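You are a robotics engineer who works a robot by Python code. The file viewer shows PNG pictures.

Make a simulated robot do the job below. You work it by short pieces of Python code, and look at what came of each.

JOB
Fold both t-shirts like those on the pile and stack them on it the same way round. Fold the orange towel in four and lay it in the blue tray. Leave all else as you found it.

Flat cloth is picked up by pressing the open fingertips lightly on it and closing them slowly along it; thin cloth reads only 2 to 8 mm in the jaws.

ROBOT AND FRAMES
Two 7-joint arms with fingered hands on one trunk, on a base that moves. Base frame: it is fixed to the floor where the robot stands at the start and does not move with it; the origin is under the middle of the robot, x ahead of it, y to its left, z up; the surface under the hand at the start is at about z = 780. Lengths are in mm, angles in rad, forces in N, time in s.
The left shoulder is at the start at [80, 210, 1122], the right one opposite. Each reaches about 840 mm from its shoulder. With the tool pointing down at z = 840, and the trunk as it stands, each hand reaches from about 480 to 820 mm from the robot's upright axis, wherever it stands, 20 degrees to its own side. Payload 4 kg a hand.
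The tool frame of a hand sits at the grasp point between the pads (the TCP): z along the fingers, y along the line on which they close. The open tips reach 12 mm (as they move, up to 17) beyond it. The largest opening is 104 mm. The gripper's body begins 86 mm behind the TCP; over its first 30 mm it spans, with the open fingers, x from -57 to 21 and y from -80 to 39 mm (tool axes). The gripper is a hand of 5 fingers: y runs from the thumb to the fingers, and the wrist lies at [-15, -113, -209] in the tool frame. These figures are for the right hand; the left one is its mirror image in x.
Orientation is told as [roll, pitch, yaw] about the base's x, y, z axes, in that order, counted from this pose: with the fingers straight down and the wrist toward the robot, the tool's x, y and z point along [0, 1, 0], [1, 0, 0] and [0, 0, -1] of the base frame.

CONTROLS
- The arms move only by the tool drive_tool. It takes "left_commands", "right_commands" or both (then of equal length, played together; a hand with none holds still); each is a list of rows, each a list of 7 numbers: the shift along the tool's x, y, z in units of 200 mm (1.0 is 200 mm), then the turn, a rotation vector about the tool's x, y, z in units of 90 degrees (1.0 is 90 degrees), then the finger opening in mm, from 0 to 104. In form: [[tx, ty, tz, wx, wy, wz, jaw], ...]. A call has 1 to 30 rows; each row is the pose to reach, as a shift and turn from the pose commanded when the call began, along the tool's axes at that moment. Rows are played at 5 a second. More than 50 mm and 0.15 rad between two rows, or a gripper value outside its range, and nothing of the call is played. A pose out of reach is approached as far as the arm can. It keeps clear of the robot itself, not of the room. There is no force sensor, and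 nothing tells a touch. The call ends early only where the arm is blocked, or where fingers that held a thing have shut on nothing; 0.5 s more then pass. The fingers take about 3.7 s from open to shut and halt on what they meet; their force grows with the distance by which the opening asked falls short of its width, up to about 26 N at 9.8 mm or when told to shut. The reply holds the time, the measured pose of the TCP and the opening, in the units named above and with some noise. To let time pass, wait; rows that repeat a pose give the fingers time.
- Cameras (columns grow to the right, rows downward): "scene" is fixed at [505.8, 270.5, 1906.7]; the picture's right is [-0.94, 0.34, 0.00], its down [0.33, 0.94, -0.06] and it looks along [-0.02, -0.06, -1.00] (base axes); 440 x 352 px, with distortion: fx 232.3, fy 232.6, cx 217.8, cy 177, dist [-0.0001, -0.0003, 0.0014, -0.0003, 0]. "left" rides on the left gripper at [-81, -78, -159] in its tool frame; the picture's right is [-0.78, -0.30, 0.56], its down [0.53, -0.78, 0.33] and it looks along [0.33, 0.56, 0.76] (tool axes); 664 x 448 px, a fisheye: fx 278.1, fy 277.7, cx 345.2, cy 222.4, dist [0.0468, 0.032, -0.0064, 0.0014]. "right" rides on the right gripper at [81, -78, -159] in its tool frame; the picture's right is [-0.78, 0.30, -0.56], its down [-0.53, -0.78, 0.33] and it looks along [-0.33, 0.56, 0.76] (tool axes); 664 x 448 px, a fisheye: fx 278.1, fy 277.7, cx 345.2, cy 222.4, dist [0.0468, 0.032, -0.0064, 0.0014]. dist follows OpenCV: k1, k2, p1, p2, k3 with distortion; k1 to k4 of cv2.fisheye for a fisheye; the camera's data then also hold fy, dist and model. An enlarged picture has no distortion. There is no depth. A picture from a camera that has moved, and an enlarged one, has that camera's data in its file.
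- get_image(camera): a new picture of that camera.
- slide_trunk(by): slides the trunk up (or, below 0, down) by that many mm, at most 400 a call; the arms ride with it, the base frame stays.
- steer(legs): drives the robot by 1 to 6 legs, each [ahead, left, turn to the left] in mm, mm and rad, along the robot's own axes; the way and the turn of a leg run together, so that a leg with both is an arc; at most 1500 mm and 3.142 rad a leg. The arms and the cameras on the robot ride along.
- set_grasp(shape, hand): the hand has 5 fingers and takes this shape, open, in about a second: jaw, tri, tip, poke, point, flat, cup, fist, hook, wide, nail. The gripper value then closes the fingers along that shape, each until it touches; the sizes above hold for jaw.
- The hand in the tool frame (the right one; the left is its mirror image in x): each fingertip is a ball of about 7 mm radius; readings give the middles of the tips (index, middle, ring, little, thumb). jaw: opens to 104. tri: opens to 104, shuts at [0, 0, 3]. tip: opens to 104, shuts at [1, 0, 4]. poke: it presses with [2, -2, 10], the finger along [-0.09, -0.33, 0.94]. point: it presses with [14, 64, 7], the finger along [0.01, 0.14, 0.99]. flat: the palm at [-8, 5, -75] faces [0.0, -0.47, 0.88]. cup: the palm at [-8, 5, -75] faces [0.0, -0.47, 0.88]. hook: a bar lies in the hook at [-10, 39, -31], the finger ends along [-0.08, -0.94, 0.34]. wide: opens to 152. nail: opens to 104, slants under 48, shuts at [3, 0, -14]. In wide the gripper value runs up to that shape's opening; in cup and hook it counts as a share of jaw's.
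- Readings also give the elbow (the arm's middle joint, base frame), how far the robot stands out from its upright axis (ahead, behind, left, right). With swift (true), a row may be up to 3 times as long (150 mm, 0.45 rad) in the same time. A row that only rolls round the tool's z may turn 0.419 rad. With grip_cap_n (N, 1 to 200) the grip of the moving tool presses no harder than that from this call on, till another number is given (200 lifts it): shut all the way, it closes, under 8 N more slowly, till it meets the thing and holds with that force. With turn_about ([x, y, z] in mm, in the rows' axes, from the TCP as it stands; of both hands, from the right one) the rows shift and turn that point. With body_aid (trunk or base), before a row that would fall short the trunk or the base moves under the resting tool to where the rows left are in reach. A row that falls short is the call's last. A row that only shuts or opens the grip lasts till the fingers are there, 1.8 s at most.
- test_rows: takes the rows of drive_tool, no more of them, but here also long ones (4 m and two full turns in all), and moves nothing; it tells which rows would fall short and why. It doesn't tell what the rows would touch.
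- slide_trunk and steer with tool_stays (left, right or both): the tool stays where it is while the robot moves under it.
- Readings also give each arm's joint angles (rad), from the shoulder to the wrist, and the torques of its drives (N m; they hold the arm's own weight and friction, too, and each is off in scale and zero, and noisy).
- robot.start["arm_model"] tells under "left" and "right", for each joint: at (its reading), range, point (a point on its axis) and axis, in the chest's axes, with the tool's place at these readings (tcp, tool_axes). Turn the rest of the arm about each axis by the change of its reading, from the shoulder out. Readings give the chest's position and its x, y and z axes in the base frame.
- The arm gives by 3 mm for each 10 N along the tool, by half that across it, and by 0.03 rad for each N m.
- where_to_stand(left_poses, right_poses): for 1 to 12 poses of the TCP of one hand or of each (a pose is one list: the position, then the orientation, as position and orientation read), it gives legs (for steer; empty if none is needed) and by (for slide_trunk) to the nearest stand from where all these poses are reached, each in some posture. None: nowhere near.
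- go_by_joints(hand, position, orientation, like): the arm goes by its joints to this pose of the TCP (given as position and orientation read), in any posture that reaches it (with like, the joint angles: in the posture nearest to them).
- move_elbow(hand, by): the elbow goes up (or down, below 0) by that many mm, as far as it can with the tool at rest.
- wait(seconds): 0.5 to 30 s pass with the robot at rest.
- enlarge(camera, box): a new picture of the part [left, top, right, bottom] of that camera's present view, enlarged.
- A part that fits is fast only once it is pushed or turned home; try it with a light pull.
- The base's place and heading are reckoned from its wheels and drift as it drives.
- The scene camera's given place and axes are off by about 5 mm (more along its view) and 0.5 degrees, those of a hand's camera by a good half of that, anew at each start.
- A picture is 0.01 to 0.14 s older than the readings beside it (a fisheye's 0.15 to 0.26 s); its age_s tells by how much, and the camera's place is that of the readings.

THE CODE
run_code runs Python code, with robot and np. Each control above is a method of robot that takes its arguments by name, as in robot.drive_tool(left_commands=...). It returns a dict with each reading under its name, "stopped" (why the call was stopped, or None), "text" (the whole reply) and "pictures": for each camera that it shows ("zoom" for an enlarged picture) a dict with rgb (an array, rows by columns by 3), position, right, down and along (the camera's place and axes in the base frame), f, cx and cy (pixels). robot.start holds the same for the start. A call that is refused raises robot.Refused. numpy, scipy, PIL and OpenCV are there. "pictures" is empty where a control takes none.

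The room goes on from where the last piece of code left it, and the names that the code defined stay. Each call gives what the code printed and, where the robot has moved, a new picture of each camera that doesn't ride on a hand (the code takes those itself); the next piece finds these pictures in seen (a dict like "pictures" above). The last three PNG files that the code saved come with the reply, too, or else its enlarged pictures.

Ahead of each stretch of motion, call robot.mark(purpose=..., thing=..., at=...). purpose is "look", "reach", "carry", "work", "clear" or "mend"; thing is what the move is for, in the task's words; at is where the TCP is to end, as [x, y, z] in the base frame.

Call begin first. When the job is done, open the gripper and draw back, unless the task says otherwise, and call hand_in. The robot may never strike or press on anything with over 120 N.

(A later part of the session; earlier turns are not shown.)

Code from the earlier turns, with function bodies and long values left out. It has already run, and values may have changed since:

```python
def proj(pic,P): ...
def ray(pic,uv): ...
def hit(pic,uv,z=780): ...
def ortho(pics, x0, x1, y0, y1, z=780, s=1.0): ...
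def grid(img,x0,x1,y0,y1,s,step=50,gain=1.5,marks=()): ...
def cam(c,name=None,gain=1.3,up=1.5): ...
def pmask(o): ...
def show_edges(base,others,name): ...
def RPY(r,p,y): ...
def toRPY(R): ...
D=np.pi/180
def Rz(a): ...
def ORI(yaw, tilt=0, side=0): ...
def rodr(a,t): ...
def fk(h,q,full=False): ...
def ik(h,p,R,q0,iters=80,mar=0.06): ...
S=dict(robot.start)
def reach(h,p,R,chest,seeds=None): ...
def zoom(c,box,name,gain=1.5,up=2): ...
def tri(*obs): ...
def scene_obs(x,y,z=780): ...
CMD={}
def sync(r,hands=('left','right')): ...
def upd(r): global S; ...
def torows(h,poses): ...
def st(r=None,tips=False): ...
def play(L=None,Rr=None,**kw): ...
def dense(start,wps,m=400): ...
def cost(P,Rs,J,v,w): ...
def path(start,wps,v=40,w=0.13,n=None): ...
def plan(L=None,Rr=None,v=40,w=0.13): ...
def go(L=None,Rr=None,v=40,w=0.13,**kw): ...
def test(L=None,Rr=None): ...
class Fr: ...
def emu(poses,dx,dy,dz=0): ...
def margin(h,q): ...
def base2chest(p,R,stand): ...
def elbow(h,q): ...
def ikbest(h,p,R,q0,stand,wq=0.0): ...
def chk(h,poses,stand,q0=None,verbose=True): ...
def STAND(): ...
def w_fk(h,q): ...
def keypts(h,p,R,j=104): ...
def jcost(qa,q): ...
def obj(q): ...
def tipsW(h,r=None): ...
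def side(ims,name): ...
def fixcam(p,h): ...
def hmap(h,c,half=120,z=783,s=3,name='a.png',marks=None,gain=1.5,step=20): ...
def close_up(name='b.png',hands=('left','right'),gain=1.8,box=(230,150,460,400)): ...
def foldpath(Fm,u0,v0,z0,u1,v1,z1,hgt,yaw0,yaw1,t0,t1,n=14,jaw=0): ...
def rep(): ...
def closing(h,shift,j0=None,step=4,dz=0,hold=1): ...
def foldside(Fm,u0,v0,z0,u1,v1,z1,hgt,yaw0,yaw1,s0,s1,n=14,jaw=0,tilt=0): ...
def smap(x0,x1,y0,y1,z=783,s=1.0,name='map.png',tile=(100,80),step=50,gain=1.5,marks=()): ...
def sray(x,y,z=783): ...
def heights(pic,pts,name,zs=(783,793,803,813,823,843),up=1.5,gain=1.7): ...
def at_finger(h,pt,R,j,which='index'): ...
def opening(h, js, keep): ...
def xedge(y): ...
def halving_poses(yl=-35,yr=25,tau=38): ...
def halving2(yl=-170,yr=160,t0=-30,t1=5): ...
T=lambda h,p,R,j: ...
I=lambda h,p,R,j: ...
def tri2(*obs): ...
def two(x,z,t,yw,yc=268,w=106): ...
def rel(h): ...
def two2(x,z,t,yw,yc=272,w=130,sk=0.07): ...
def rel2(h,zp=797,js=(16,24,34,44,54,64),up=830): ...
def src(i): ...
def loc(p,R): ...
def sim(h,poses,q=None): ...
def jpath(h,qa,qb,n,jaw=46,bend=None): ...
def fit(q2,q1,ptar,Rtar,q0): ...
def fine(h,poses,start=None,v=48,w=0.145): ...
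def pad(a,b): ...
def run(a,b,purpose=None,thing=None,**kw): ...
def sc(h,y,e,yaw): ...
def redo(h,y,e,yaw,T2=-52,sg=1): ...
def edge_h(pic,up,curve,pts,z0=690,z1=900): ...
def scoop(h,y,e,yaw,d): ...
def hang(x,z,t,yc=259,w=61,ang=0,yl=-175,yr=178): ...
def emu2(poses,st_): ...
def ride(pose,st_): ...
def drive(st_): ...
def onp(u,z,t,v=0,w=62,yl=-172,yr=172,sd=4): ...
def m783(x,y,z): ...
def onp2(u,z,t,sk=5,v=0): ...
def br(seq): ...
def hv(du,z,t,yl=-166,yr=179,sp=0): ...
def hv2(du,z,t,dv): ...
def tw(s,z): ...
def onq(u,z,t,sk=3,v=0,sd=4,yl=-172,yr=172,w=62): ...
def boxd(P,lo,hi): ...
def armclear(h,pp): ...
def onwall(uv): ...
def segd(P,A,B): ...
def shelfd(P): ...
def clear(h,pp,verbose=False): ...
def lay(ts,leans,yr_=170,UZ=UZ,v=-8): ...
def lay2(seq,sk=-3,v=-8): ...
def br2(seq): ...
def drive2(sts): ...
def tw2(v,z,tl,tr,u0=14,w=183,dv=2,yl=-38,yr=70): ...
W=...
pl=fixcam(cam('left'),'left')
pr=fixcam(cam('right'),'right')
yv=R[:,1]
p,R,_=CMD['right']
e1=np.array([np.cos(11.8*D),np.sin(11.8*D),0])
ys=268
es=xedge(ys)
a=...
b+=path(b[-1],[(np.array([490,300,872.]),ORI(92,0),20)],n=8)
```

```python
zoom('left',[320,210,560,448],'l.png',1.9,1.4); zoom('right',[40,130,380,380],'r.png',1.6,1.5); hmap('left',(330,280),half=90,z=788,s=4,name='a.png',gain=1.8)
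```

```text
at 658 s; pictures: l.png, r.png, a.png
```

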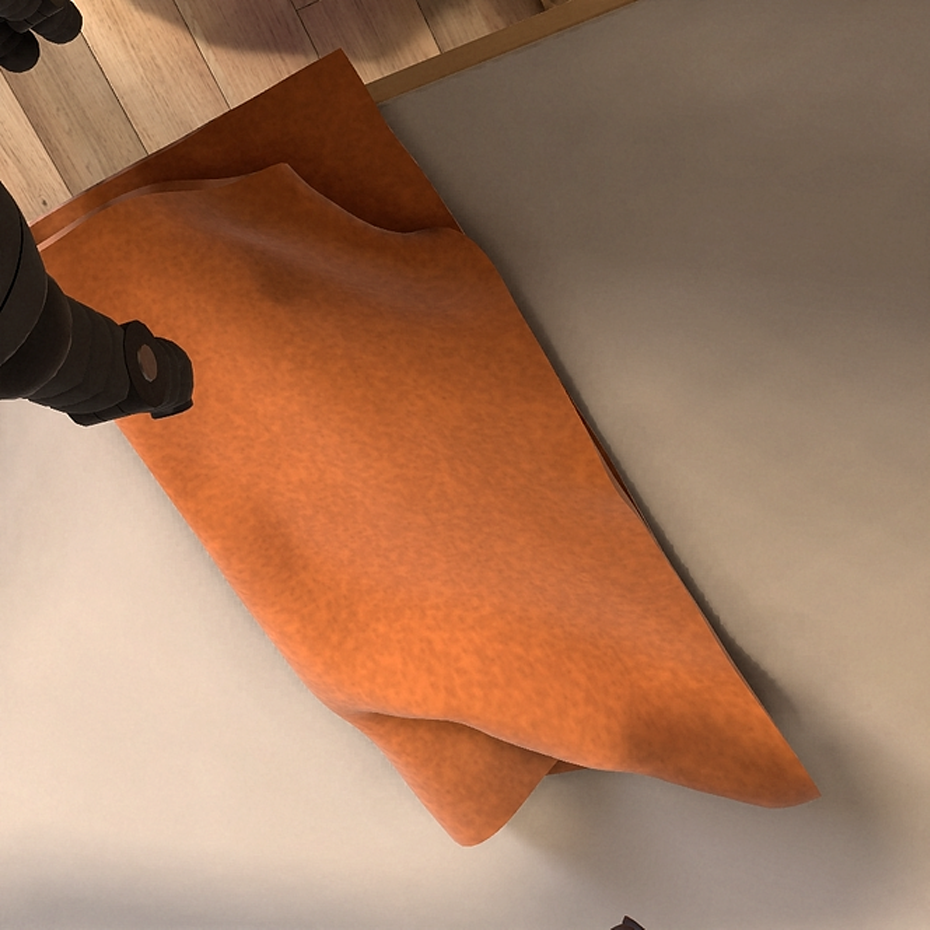

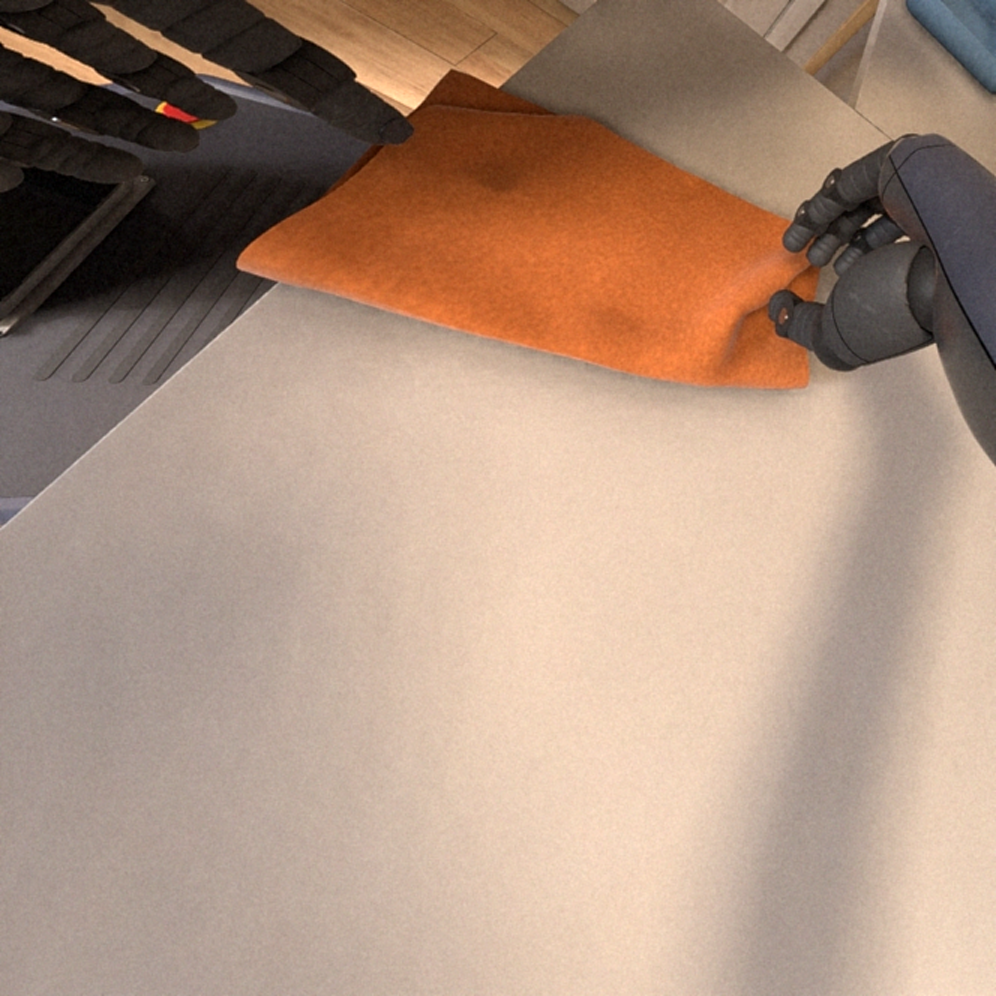

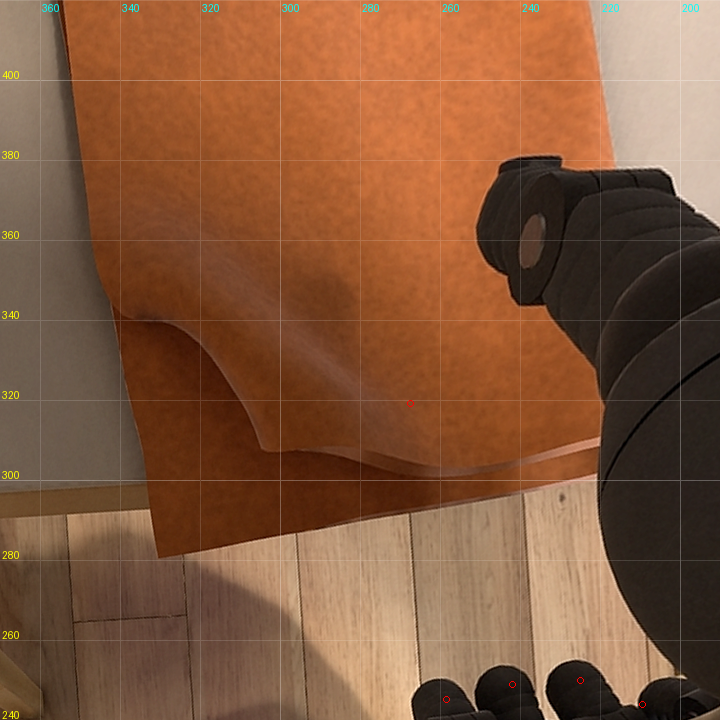

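```python
ys=266; es=xedge(ys); Rt=ORI(-170,-30)
a=path(CMD['left'],[T('left',[346,263,815],Rt,88)],v=30,w=0.14)+[T('left',[347,263,801],Rt,88),T('left',[347,263,794.5],Rt,88)]
a+=path(a[-1],[T('left',[327,261,794.5],Rt,88)],n=3)+[T('left',[326,261,806],ORI(-170,-34),90),I('left',[es-56,ys-8,748],ORI(-170,-42),92)]
b=path(CMD['right'],[(np.array([520,215,890.]),ORI(96,4),30),(np.array([520,130,890.]),ORI(100,10),40)],n=7)
if run(a,b,'reach','orange towel'):
    rep(); hmap('left',(320,275),half=90,z=788,s=4,name='a.png',gain=1.8); cam('right','r.png',1.6); smap(230,620,100,480,s=2.1,z=788)
```

```text
9 rows
l z 786.2 err [ 0.3 -2.4 -0.6] g 93.3 tipz [747.4 748.4 750.4 763.4 820.2] tq [-0.23, 8.97, 3.34, 0.88, -0.1, 0.0, -0.02]
r z 890.1 err [-1.1 -2.4  0.1] g 40.0 tipz [890.7 891.2 895.4 908.5 882.1] tq [0.83, 10.9, 5.41, 2.39, 0.76, 0.49, 0.19]
at 661 s; pictures: scene, a.png, r.png, map.png
```

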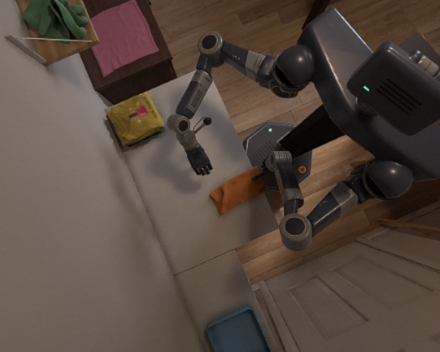

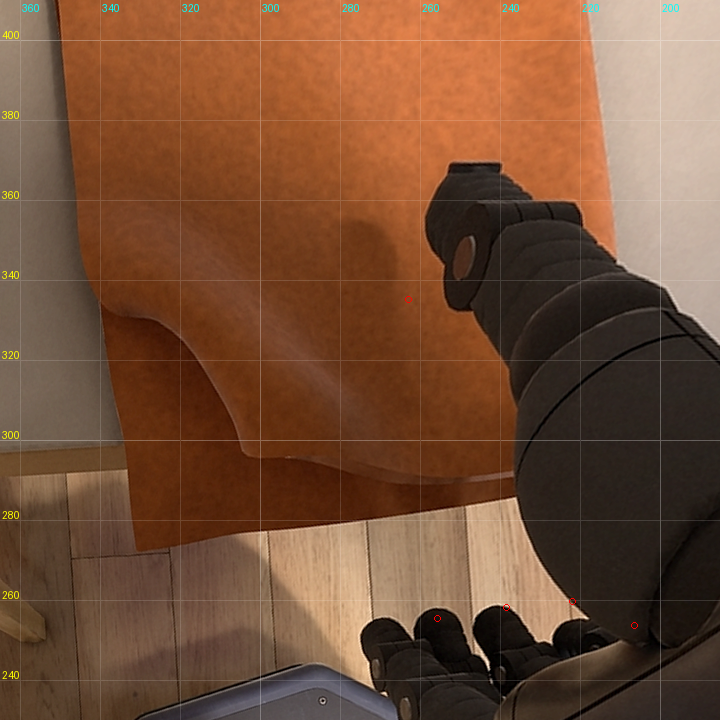

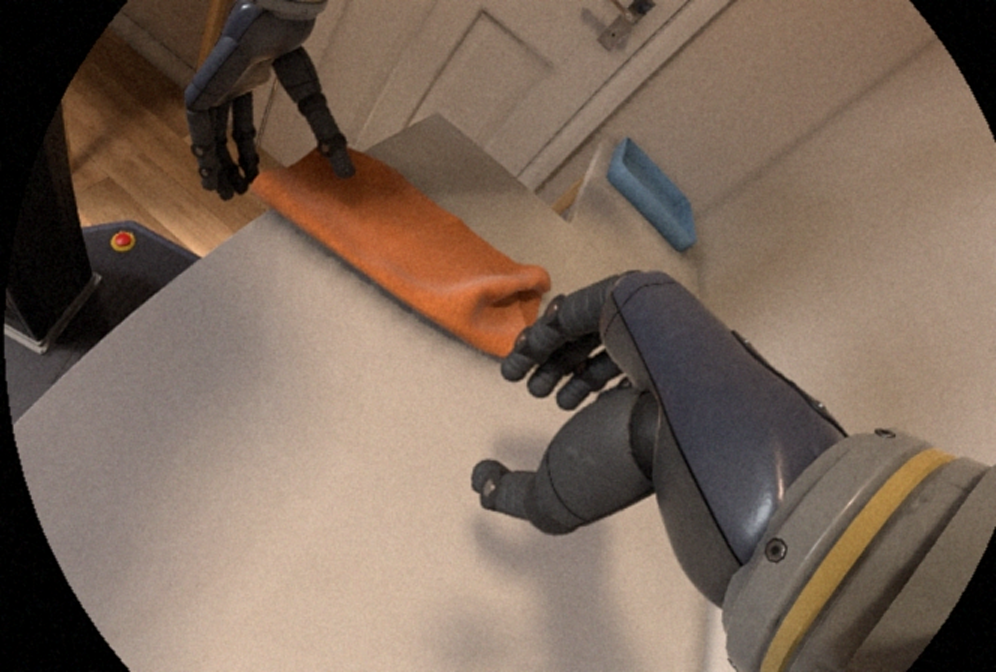

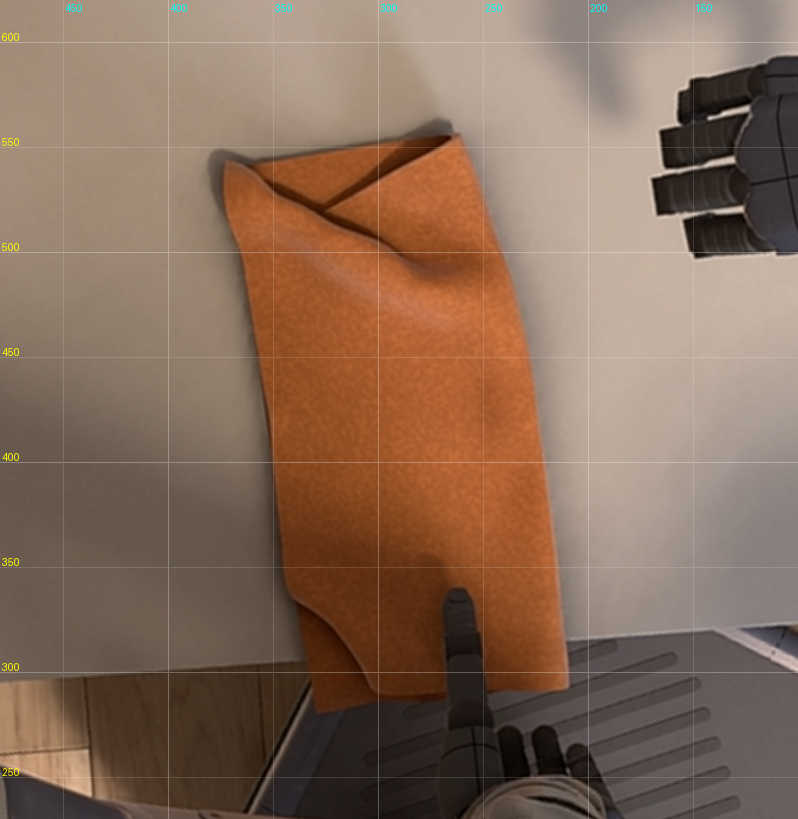

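```python
ys=267; es=xedge(ys); yw=-171
a=[I('left',[es+dx,ys+dy,z],ORI(yw,t),j) for dx,dy,z,t,j in [(-38,-4,746,-46,92),(-22,-2,751,-49,88),(-15,0,764,-52,78),(-14,0,778,-54,66),(-10,0,790,-55,56)]]
for i,j in enumerate((49,42,35,28,21,14,7,0,0)):
    p,R,_=I('left',[es-10+min(i+1,4),ys,793],ORI(yw,-55),max(j,8)); a.append((p,R,j))
if run(a,None,'reach','orange towel',grip_cap_n=12):
    rep(); close_up('a.png',gain=2.4,box=(220,150,480,410))
    pL0=CMD['left'][0].copy(); print(pL0)
    a=path(CMD['left'],[(pL0+[4,0,35],ORI(yw,-48),0),(pL0+[30,4,120],ORI(yw,-30),0),(pL0+[80,10,215],ORI(yw,-14),0),(pL0+[120,14,285],ORI(yw,-6),0)],v=28)
    if run(a,None,'work','orange towel'):
        rep(); cam('left','l.png',1.7); cam('right','r.png',1.7)
```

```text
14 rows
l z 804.0 err [ 0.3 -2.2 -0.7] g 7.8 tipz [793.1 794.1 799.7 803.6 809.5] tq [-0.35, 9.24, 3.07, 0.9, -0.36, -0.23, 0.01]
r z 889.5 err [-0.8 -2.3 -0.5] g 40.0 tipz [890.2 890.6 894.8 908.  881.4] tq [1.1, 10.66, 5.39, 2.21, 0.83, 0.41, 0.16]
[308.99325882 261.59315742 804.71455425]
12 rows
l z 1087.7 err [-0.4 -3.6 -2. ] g 6.5 tipz [1082.8 1082.5 1086.3 1098.6 1087.5] tq [-0.16, 13.02, 3.78, -2.58, 0.38, -0.3, 0.06]
r z 889.8 err [-1.  -2.1 -0.2] g 40.0 tipz [890.4 890.9 895.1 908.2 881.8] tq [0.98, 10.37, 5.36, 1.87, 0.83, 0.42, 0.11]
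at 669 s; pictures: scene, a.png, l.png, r.png
```

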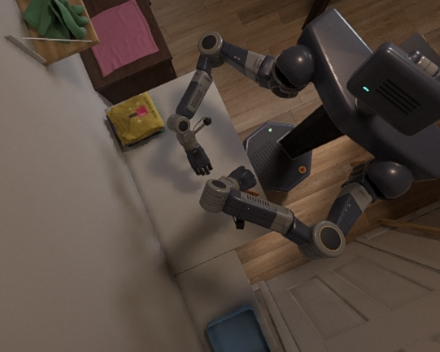

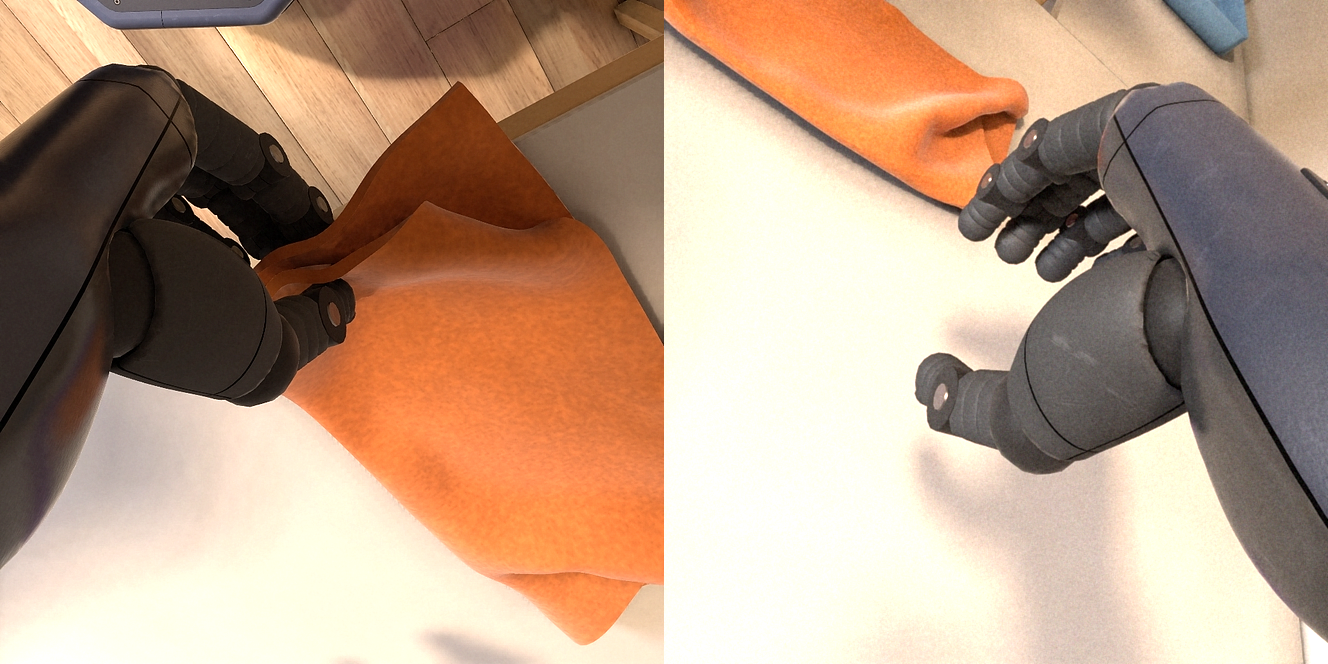

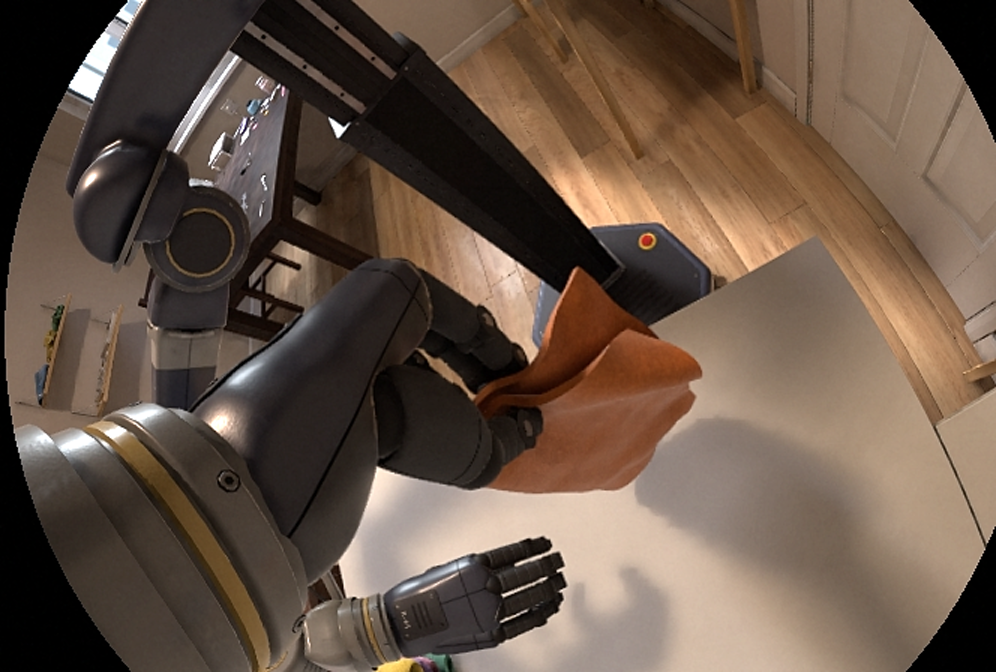

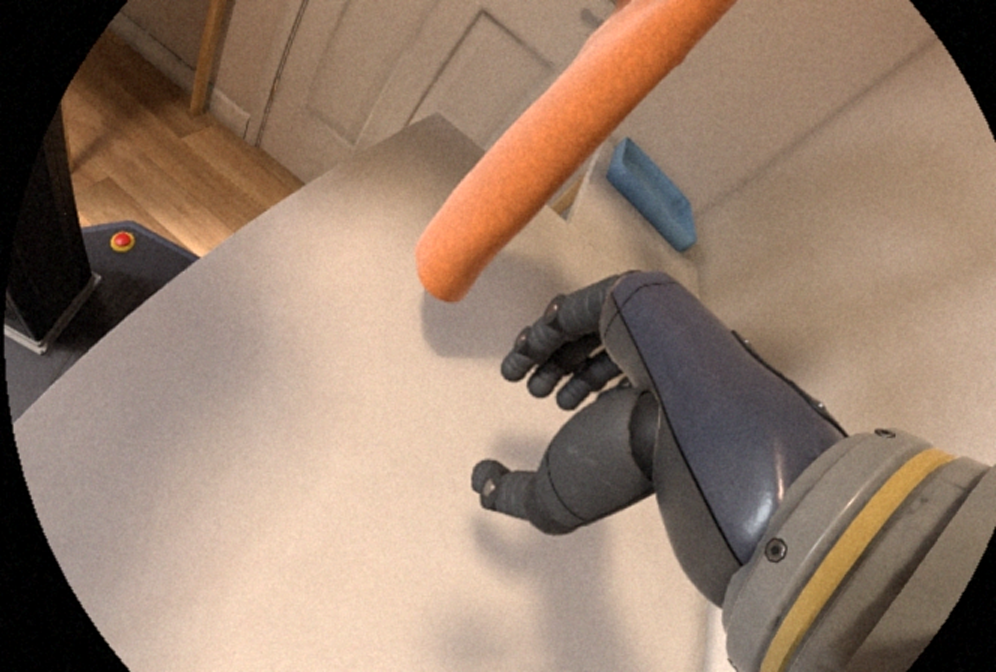

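```python
zl=fixcam(zoom('left',[310,165,490,345],'l.png',2.0,1.4),'left'); zr=fixcam(zoom('right',[260,0,500,220],'r.png',1.5,1.3),'right')
```

```text
at 672 s; pictures: l.png, r.png
```

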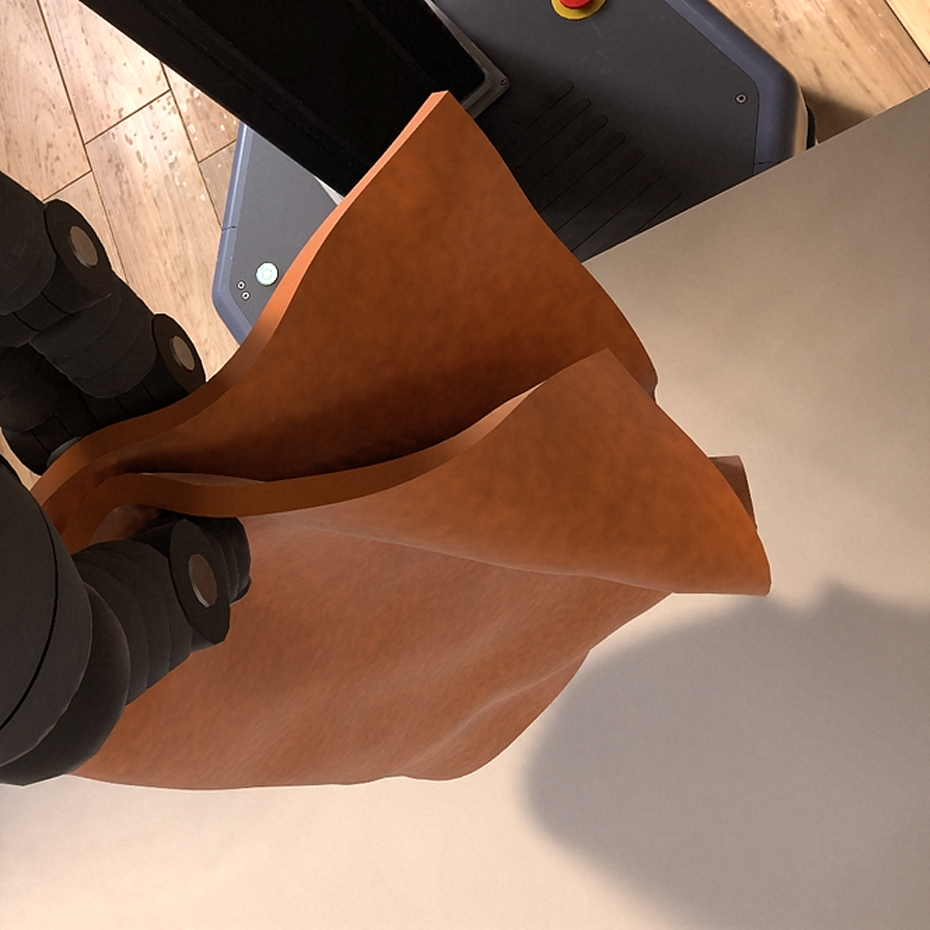

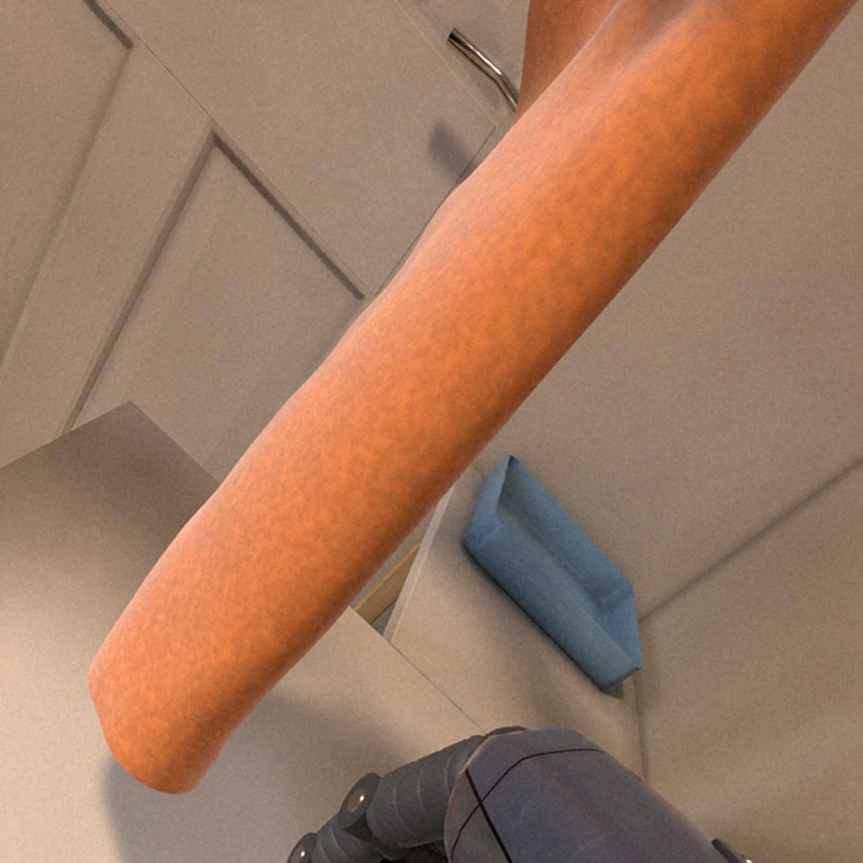

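```python
def uvec(a): return np.array([np.cos(a*D),np.sin(a*D),0])
for PL_,yl_ in (((540,330,1060),-85),((540,330,1060),-70),((520,350,1060),-60),((560,300,1060),-90)):
    PL_=np.array(PL_,float); Dg=PL_+52*uvec(yl_-90)+28*uvec(yl_)+[0,0,-5]
    for sd in (-45,-60,-75):
        Rr_=ORI(yl_+180,0,sd); pre=Dg-Rr_[:,2]*70
        a=path(CMD['left'],[(PL_,ORI(yl_,-6),0)],w=0.14); b=path(CMD['right'],[(pre,Rr_,50)],n=len(a))
        b+=[(Dg,Rr_,50),(Dg,Rr_,0),(Dg+35*uvec(yl_)+10*uvec(yl_+90),Rr_,0)]; a,b=pad(a,b)
        print(PL_,yl_,sd,len(a),test(a,b).split('\n')[0][:140])
```

```text
[ 540.  330. 1060.] -85 -45 14 every row is in reach
[ 540.  330. 1060.] -85 -60 14 every row is in reach
[ 540.  330. 1060.] -85 -75 14 every row is in reach
[ 540.  330. 1060.] -70 -45 16 every row is in reach
[ 540.  330. 1060.] -70 -60 16 every row is in reach
[ 540.  330. 1060.] -70 -75 16 every row is in reach
[ 520.  350. 1060.] -60 -45 17 every row is in reach
[ 520.  350. 1060.] -60 -60 17 every row is in reach
[ 520.  350. 1060.] -60 -75 17 every row is in reach
[ 560.  300. 1060.] -90 -45 14 every row is in reach
[ 560.  300. 1060.] -90 -60 14 every row is in reach
[ 560.  300. 1060.] -90 -75 14 every row is in reach
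at 673 s; pictures: scene
```

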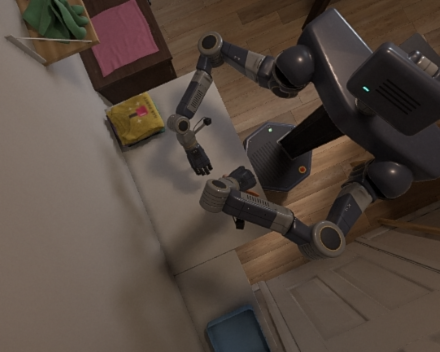

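```python
PL_=np.array([520,340,1068.]); yl_=-88; Dg=PL_+52*uvec(yl_-90)+28*uvec(yl_)+[0,0,-5]; Rr_=ORI(yl_+180,0,-60); pre=Dg-Rr_[:,2]*62
a=path(CMD['left'],[(PL_,ORI(yl_,-6),0)],w=0.13); b=path(CMD['right'],[(np.array([430,200,1000.]),ORI(96,4,-32),46),(pre,Rr_,50)],n=len(a))
if run(a,b,'mend','orange towel corner'):
    rep(); zl=fixcam(zoom('left',[310,165,490,345],'l.png',2.0,1.4),'left'); zr=fixcam(zoom('right',[230,150,470,390],'r.png',1.7,1.4),'right')
```

```text
12 rows
l z 1066.6 err [-0.7 -2.9 -1.4] g 6.5 tipz [1061.  1061.9 1065.3 1077.7 1066.2] tq [-0.28, 13.71, 4.75, -2.25, 0.55, 0.37, -0.01]
r z 1094.7 err [-1.  -2.4  0.7] g 48.9 tipz [1087.4 1103.  1118.5 1137.7 1092.1] tq [1.42, 7.94, 4.04, -1.35, -1.45, 0.09, 0.17]
at 677 s; pictures: scene, l.png, r.png
```

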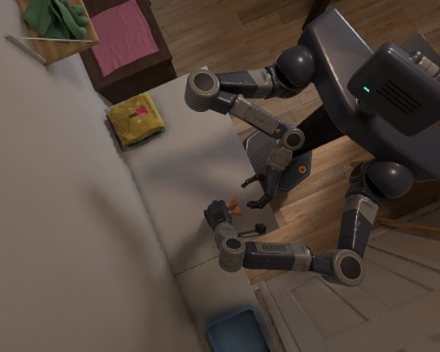

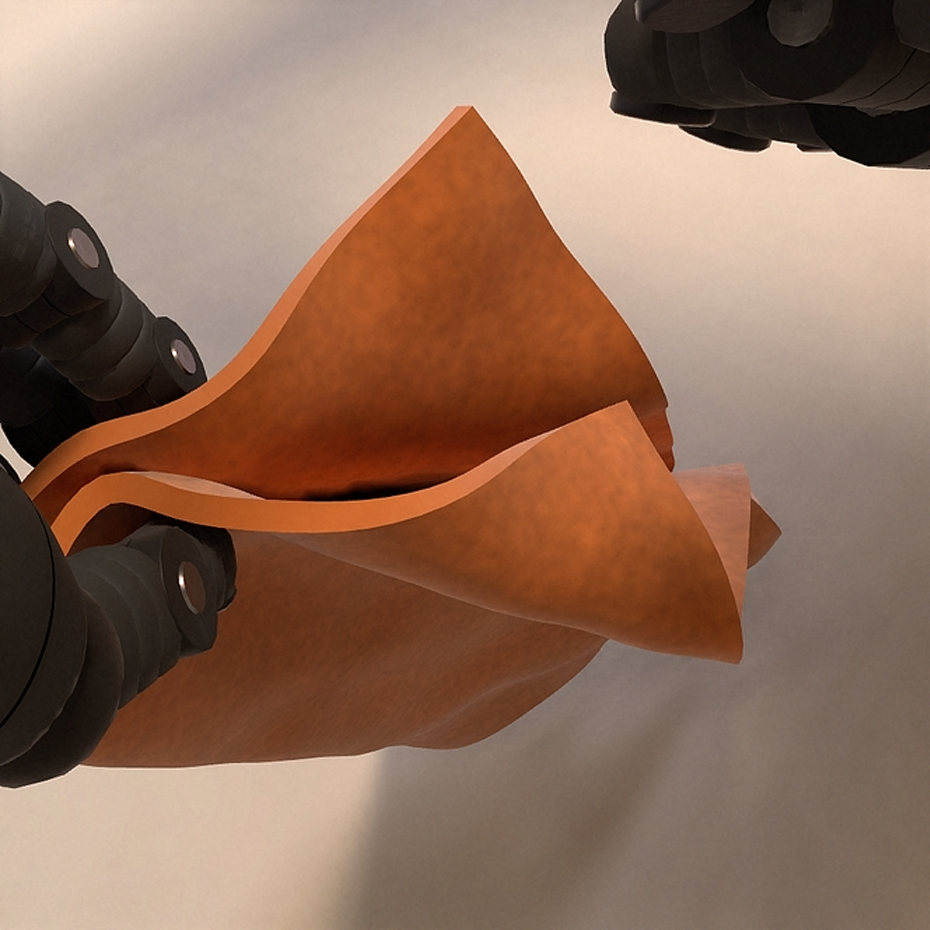

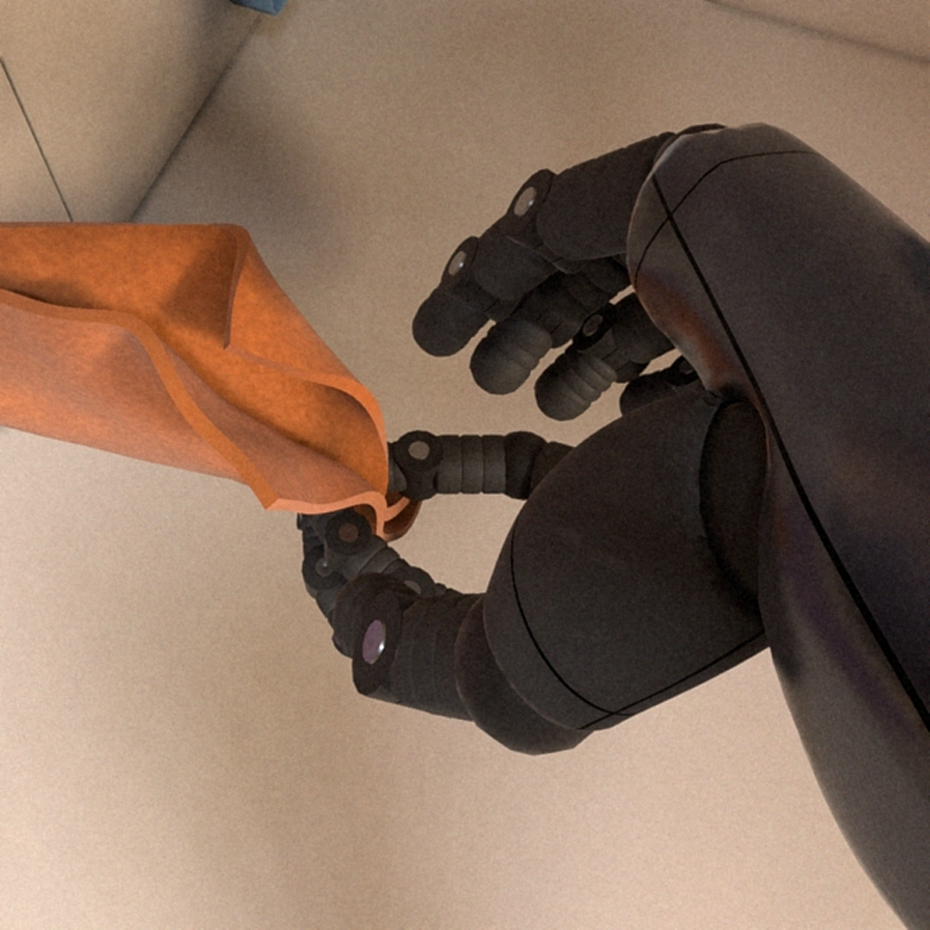

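```python
for nm,A,B in (('B',(628,401),(228,348)),('D',(466,106),(270,507)),('K',(741,660),(243,229)),('Dedge',(667,405),(140,322))):
    X,e=tri2((zl,A,1.4),(zr,B,1.4)); print(nm,X,e,(X-np.array(S['left_position'])).round())
cam('right','r.png',1.6); zoom('scene',[195,180,275,244],'z.png',1.8,2)
```

```text
B [ 458.9  340.9 1029.5] [1.0, 1.0] [-60.   4. -37.]
D [ 454.   299.5 1060.1] [0.5, 0.5] [-65. -38.  -6.]
K [ 463.9  381.9 1014.9] [0.9, 0.9] [-55.  45. -52.]
Dedge [ 456.2  338.4 1004.7] [0.7, 0.7] [-63.   1. -62.]
at 679 s; pictures: r.png, z.png
```

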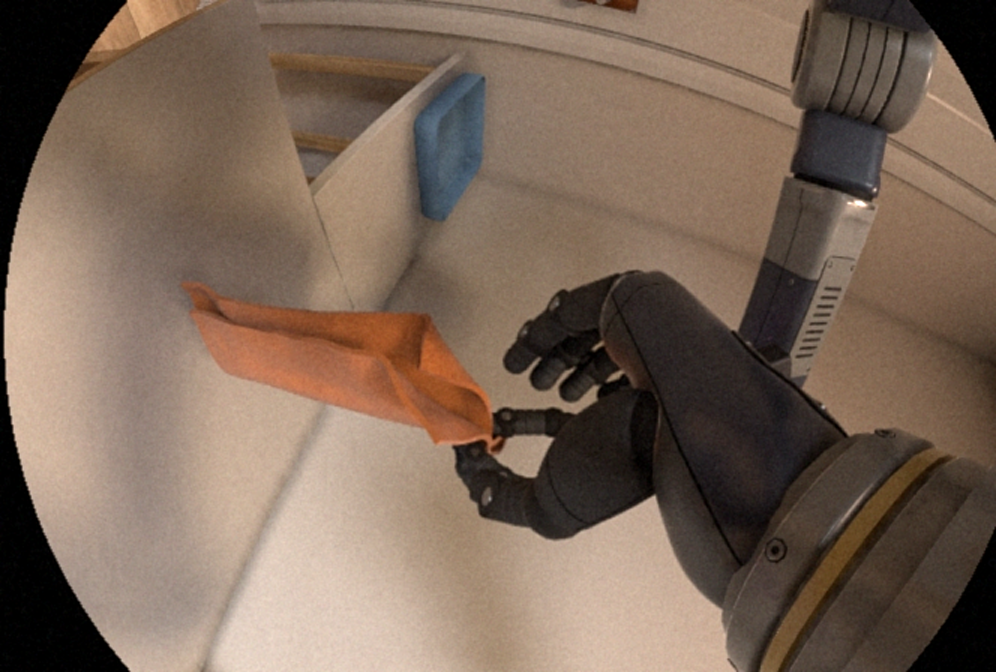

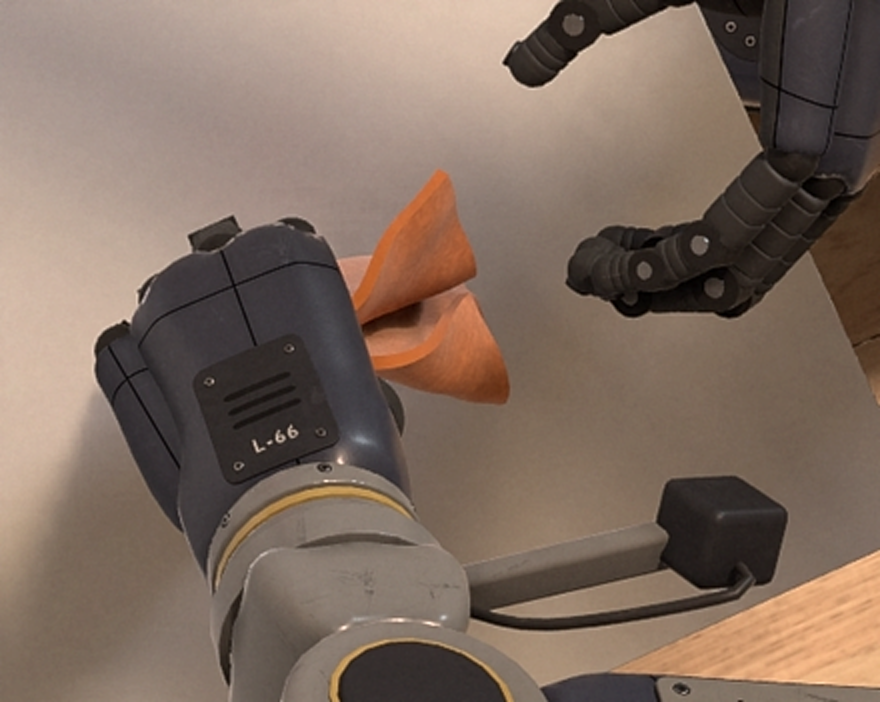

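```python
R2=ORI(92,0,-68)
b=path(CMD['right'],[T('right',[432,348,1020],R2,60),T('right',[455,353,1009],R2,60),T('right',[470,355,1006],R2,60)],v=26)
b+=path(b[-1],[T('right',[470,358,1030],R2,60),T('right',[470,372,1052],R2,60),T('right',[470,390,1060],R2,60)],v=14)
if run(None,b,'mend','orange towel corner'):
    rep(); zl=fixcam(zoom('left',[310,165,530,385],'l.png',2.0,1.4),'left'); zr=fixcam(zoom('right',[190,170,450,430],'r.png',1.7,1.4),'right')
```

```text
12 rows
l z 1066.6 err [-0.9 -2.  -1.4] g 6.5 tipz [1061.  1061.9 1065.4 1077.8 1066.2] tq [-0.41, 13.41, 4.6, -2.44, 0.6, 0.33, 0.03]
r z 1060.7 err [-1.1 -2.6 -0.3] g 58.2 tipz [1054.5 1069.6 1086.6 1104.7 1059.7] tq [1.45, 11.08, 4.85, -0.63, -1.43, -0.17, 0.26]
at 683 s; pictures: scene, l.png, r.png
```

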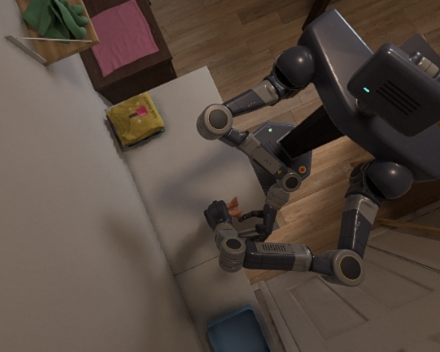

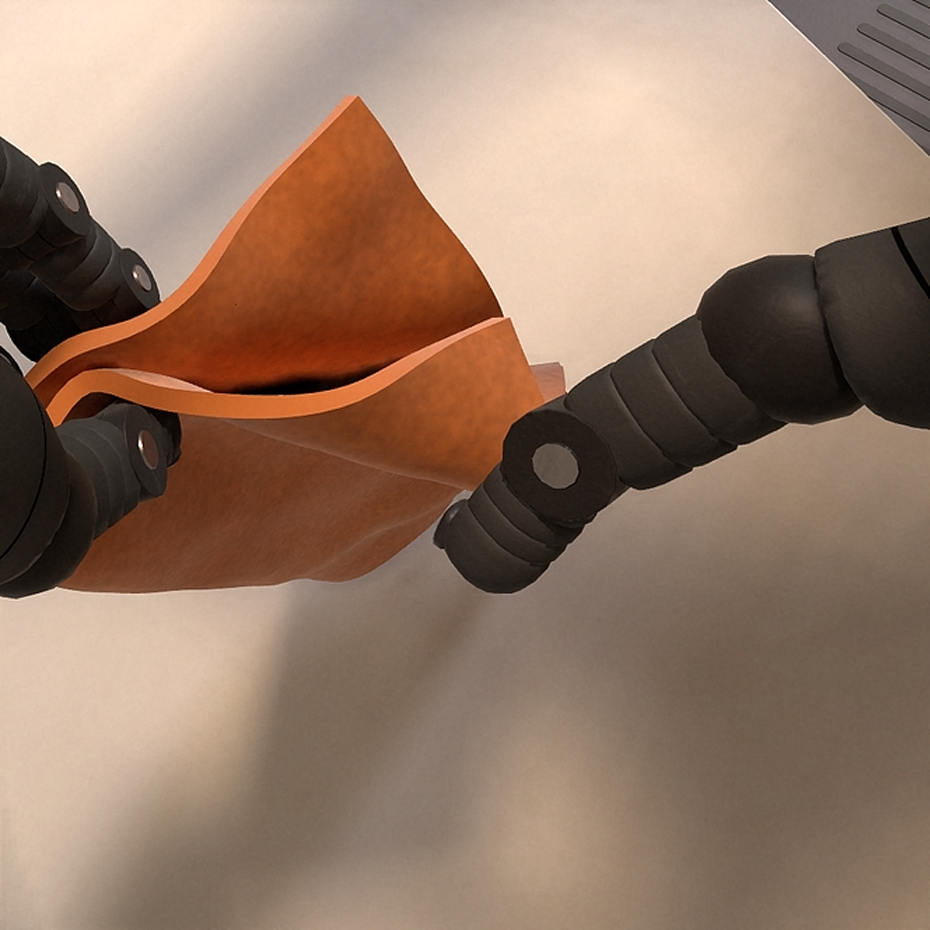

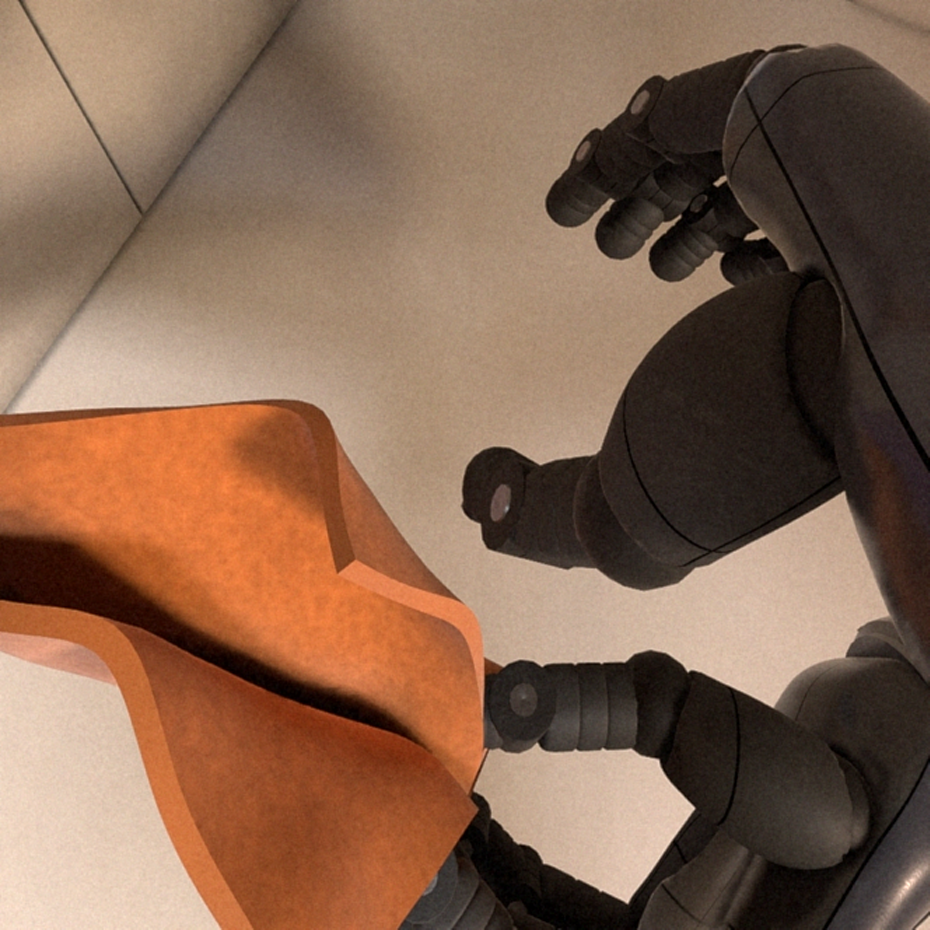

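```python
yw=-176
b=path(CMD['right'],[(np.array([415,395,1085.]),ORI(92,0,-62),56),(np.array([395,250,1030.]),ORI(94,2,-40),50),(np.array([430,120,900.]),ORI(100,8,0),44),(np.array([430,105,868.]),ORI(102,10,0),44)],v=42,w=0.14)
a=[CMD['left']]*5+path(CMD['left'],[(np.array([500,300,1060.]),ORI(-135,-6),0),(np.array([462,274,1035.]),ORI(yw,-8),0)],w=0.13)
if run(a,b,'work','orange towel'):
    a=path(CMD['left'],[(np.array([440,272,1012.]),ORI(yw,-12),0),(np.array([385,268,990.]),ORI(yw,-14),0),(np.array([335,265,958.]),ORI(yw,-10),0),(np.array([316,264,922.]),ORI(yw,-2),0)],v=18)
    if run(a,None):
        rep(); cam('left','l.png',1.7); cam('right','r.png',1.7); smap(230,620,100,480,s=2.1,z=788)
```

```text
17 rows
11 rows
l z 919.7 err [-1.2 -2.4 -2.3] g 6.5 tipz [916.2 915.3 918.5 930.9 919.2] tq [-0.26, 10.44, 4.51, -0.58, 0.58, -0.25, 0.08]
r z 867.7 err [-0.3 -2.2 -0.3] g 43.7 tipz [868.8 868.7 872.7 886.5 859.2] tq [1.23, 8.57, 4.63, 2.87, 0.76, 0.43, 0.15]
at 692 s; pictures: scene, l.png, r.png, map.png
```

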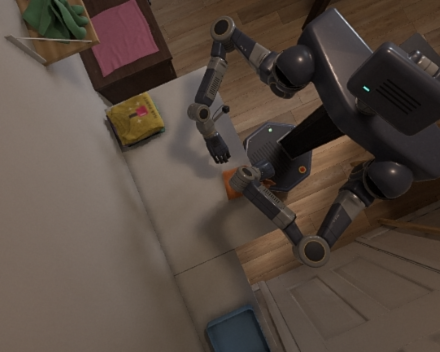

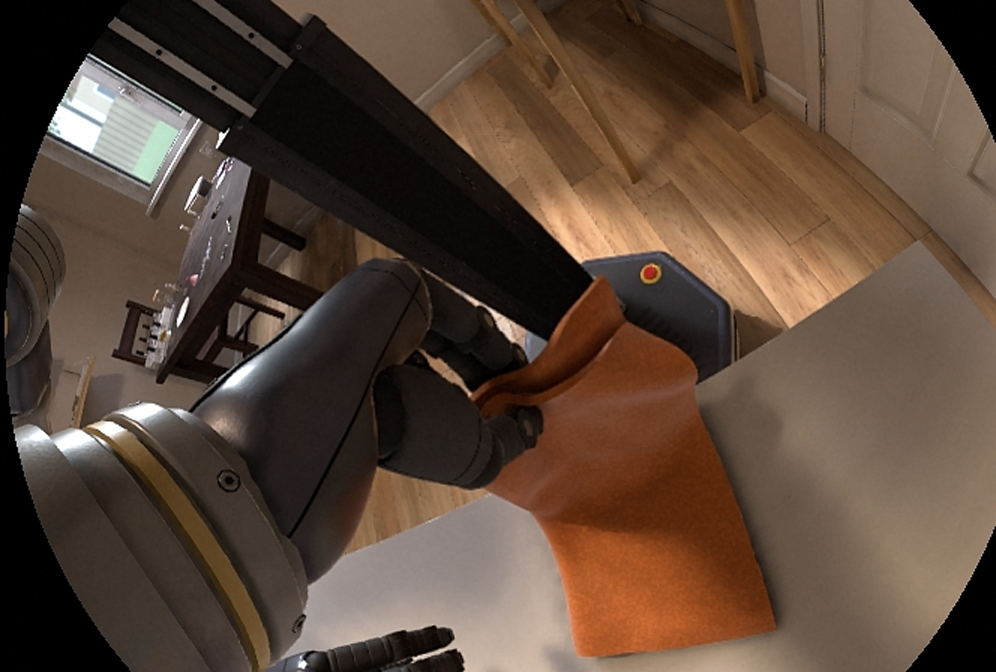

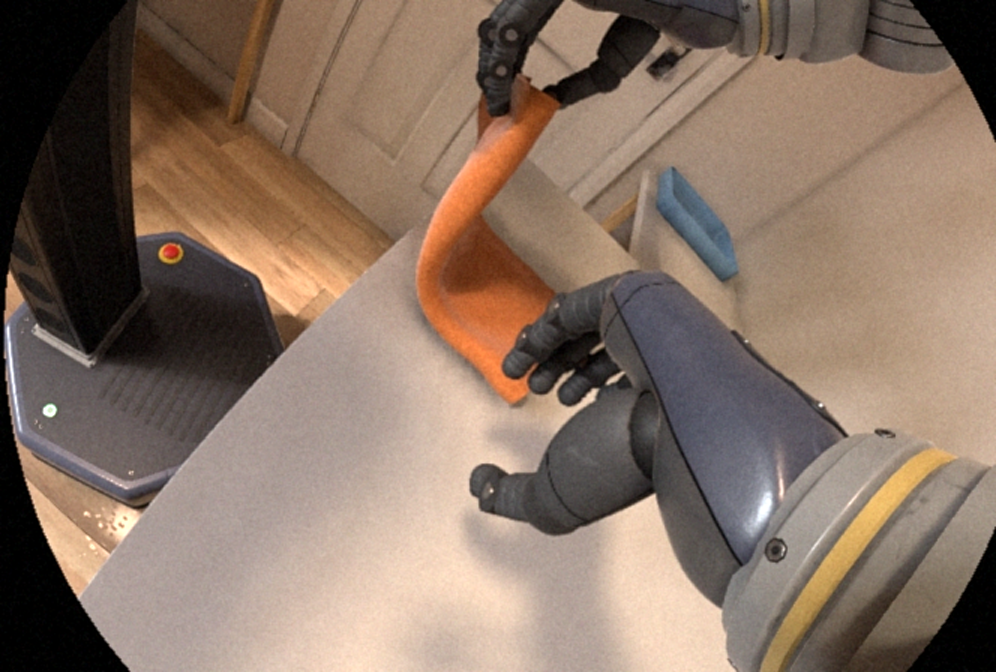

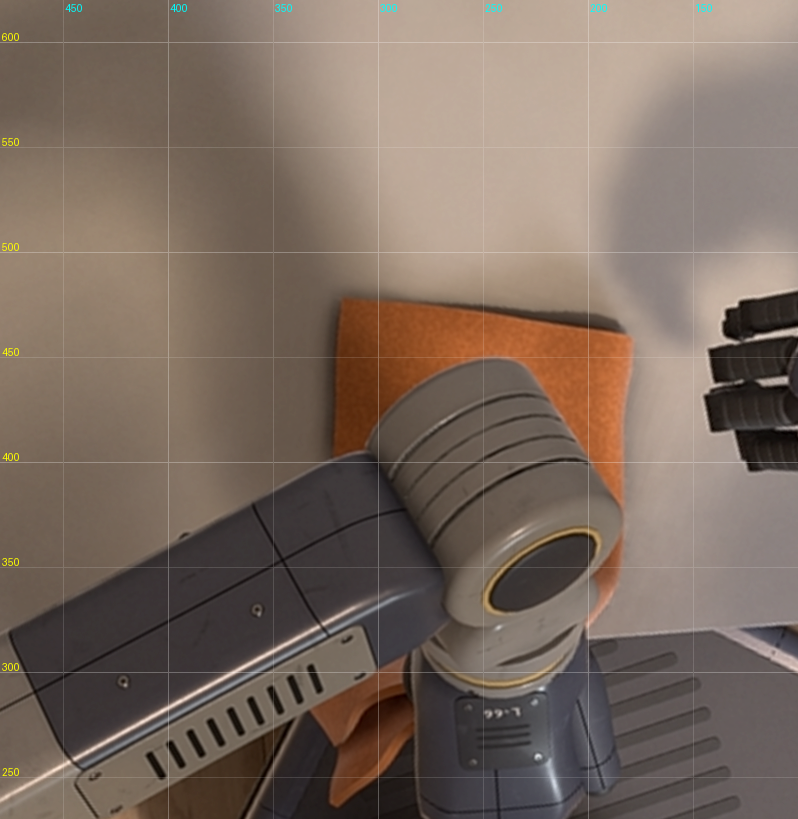

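```python
a=path(CMD['left'],[(np.array([262,252,918.]),ORI(yw,-4),0),(np.array([268,251,905.]),ORI(yw,2),0),(np.array([300,251,892.]),ORI(yw,10),0),(np.array([335,252,872.]),ORI(-178,18),0)],v=16)
if run(a,None,'work','orange towel'):
    rep(); cam('left','l.png',1.7); cam('right','r.png',1.7); hmap('left',(370,260),half=110,z=790,s=3.4,name='a.png',gain=1.7)
```

```text
10 rows
l z 869.5 err [-1.4 -2.8 -2.5] g 6.5 tipz [869.9 868.1 869.9 882.4 867.4] tq [0.12, 13.51, 3.89, 0.01, 0.62, -0.62, 0.07]
r z 867.5 err [-0.3 -2.4 -0.5] g 43.7 tipz [868.6 868.5 872.5 886.3 859. ] tq [1.17, 8.23, 4.73, 2.92, 0.8, 0.42, 0.17]
at 694 s; pictures: scene, l.png, r.png, a.png
```

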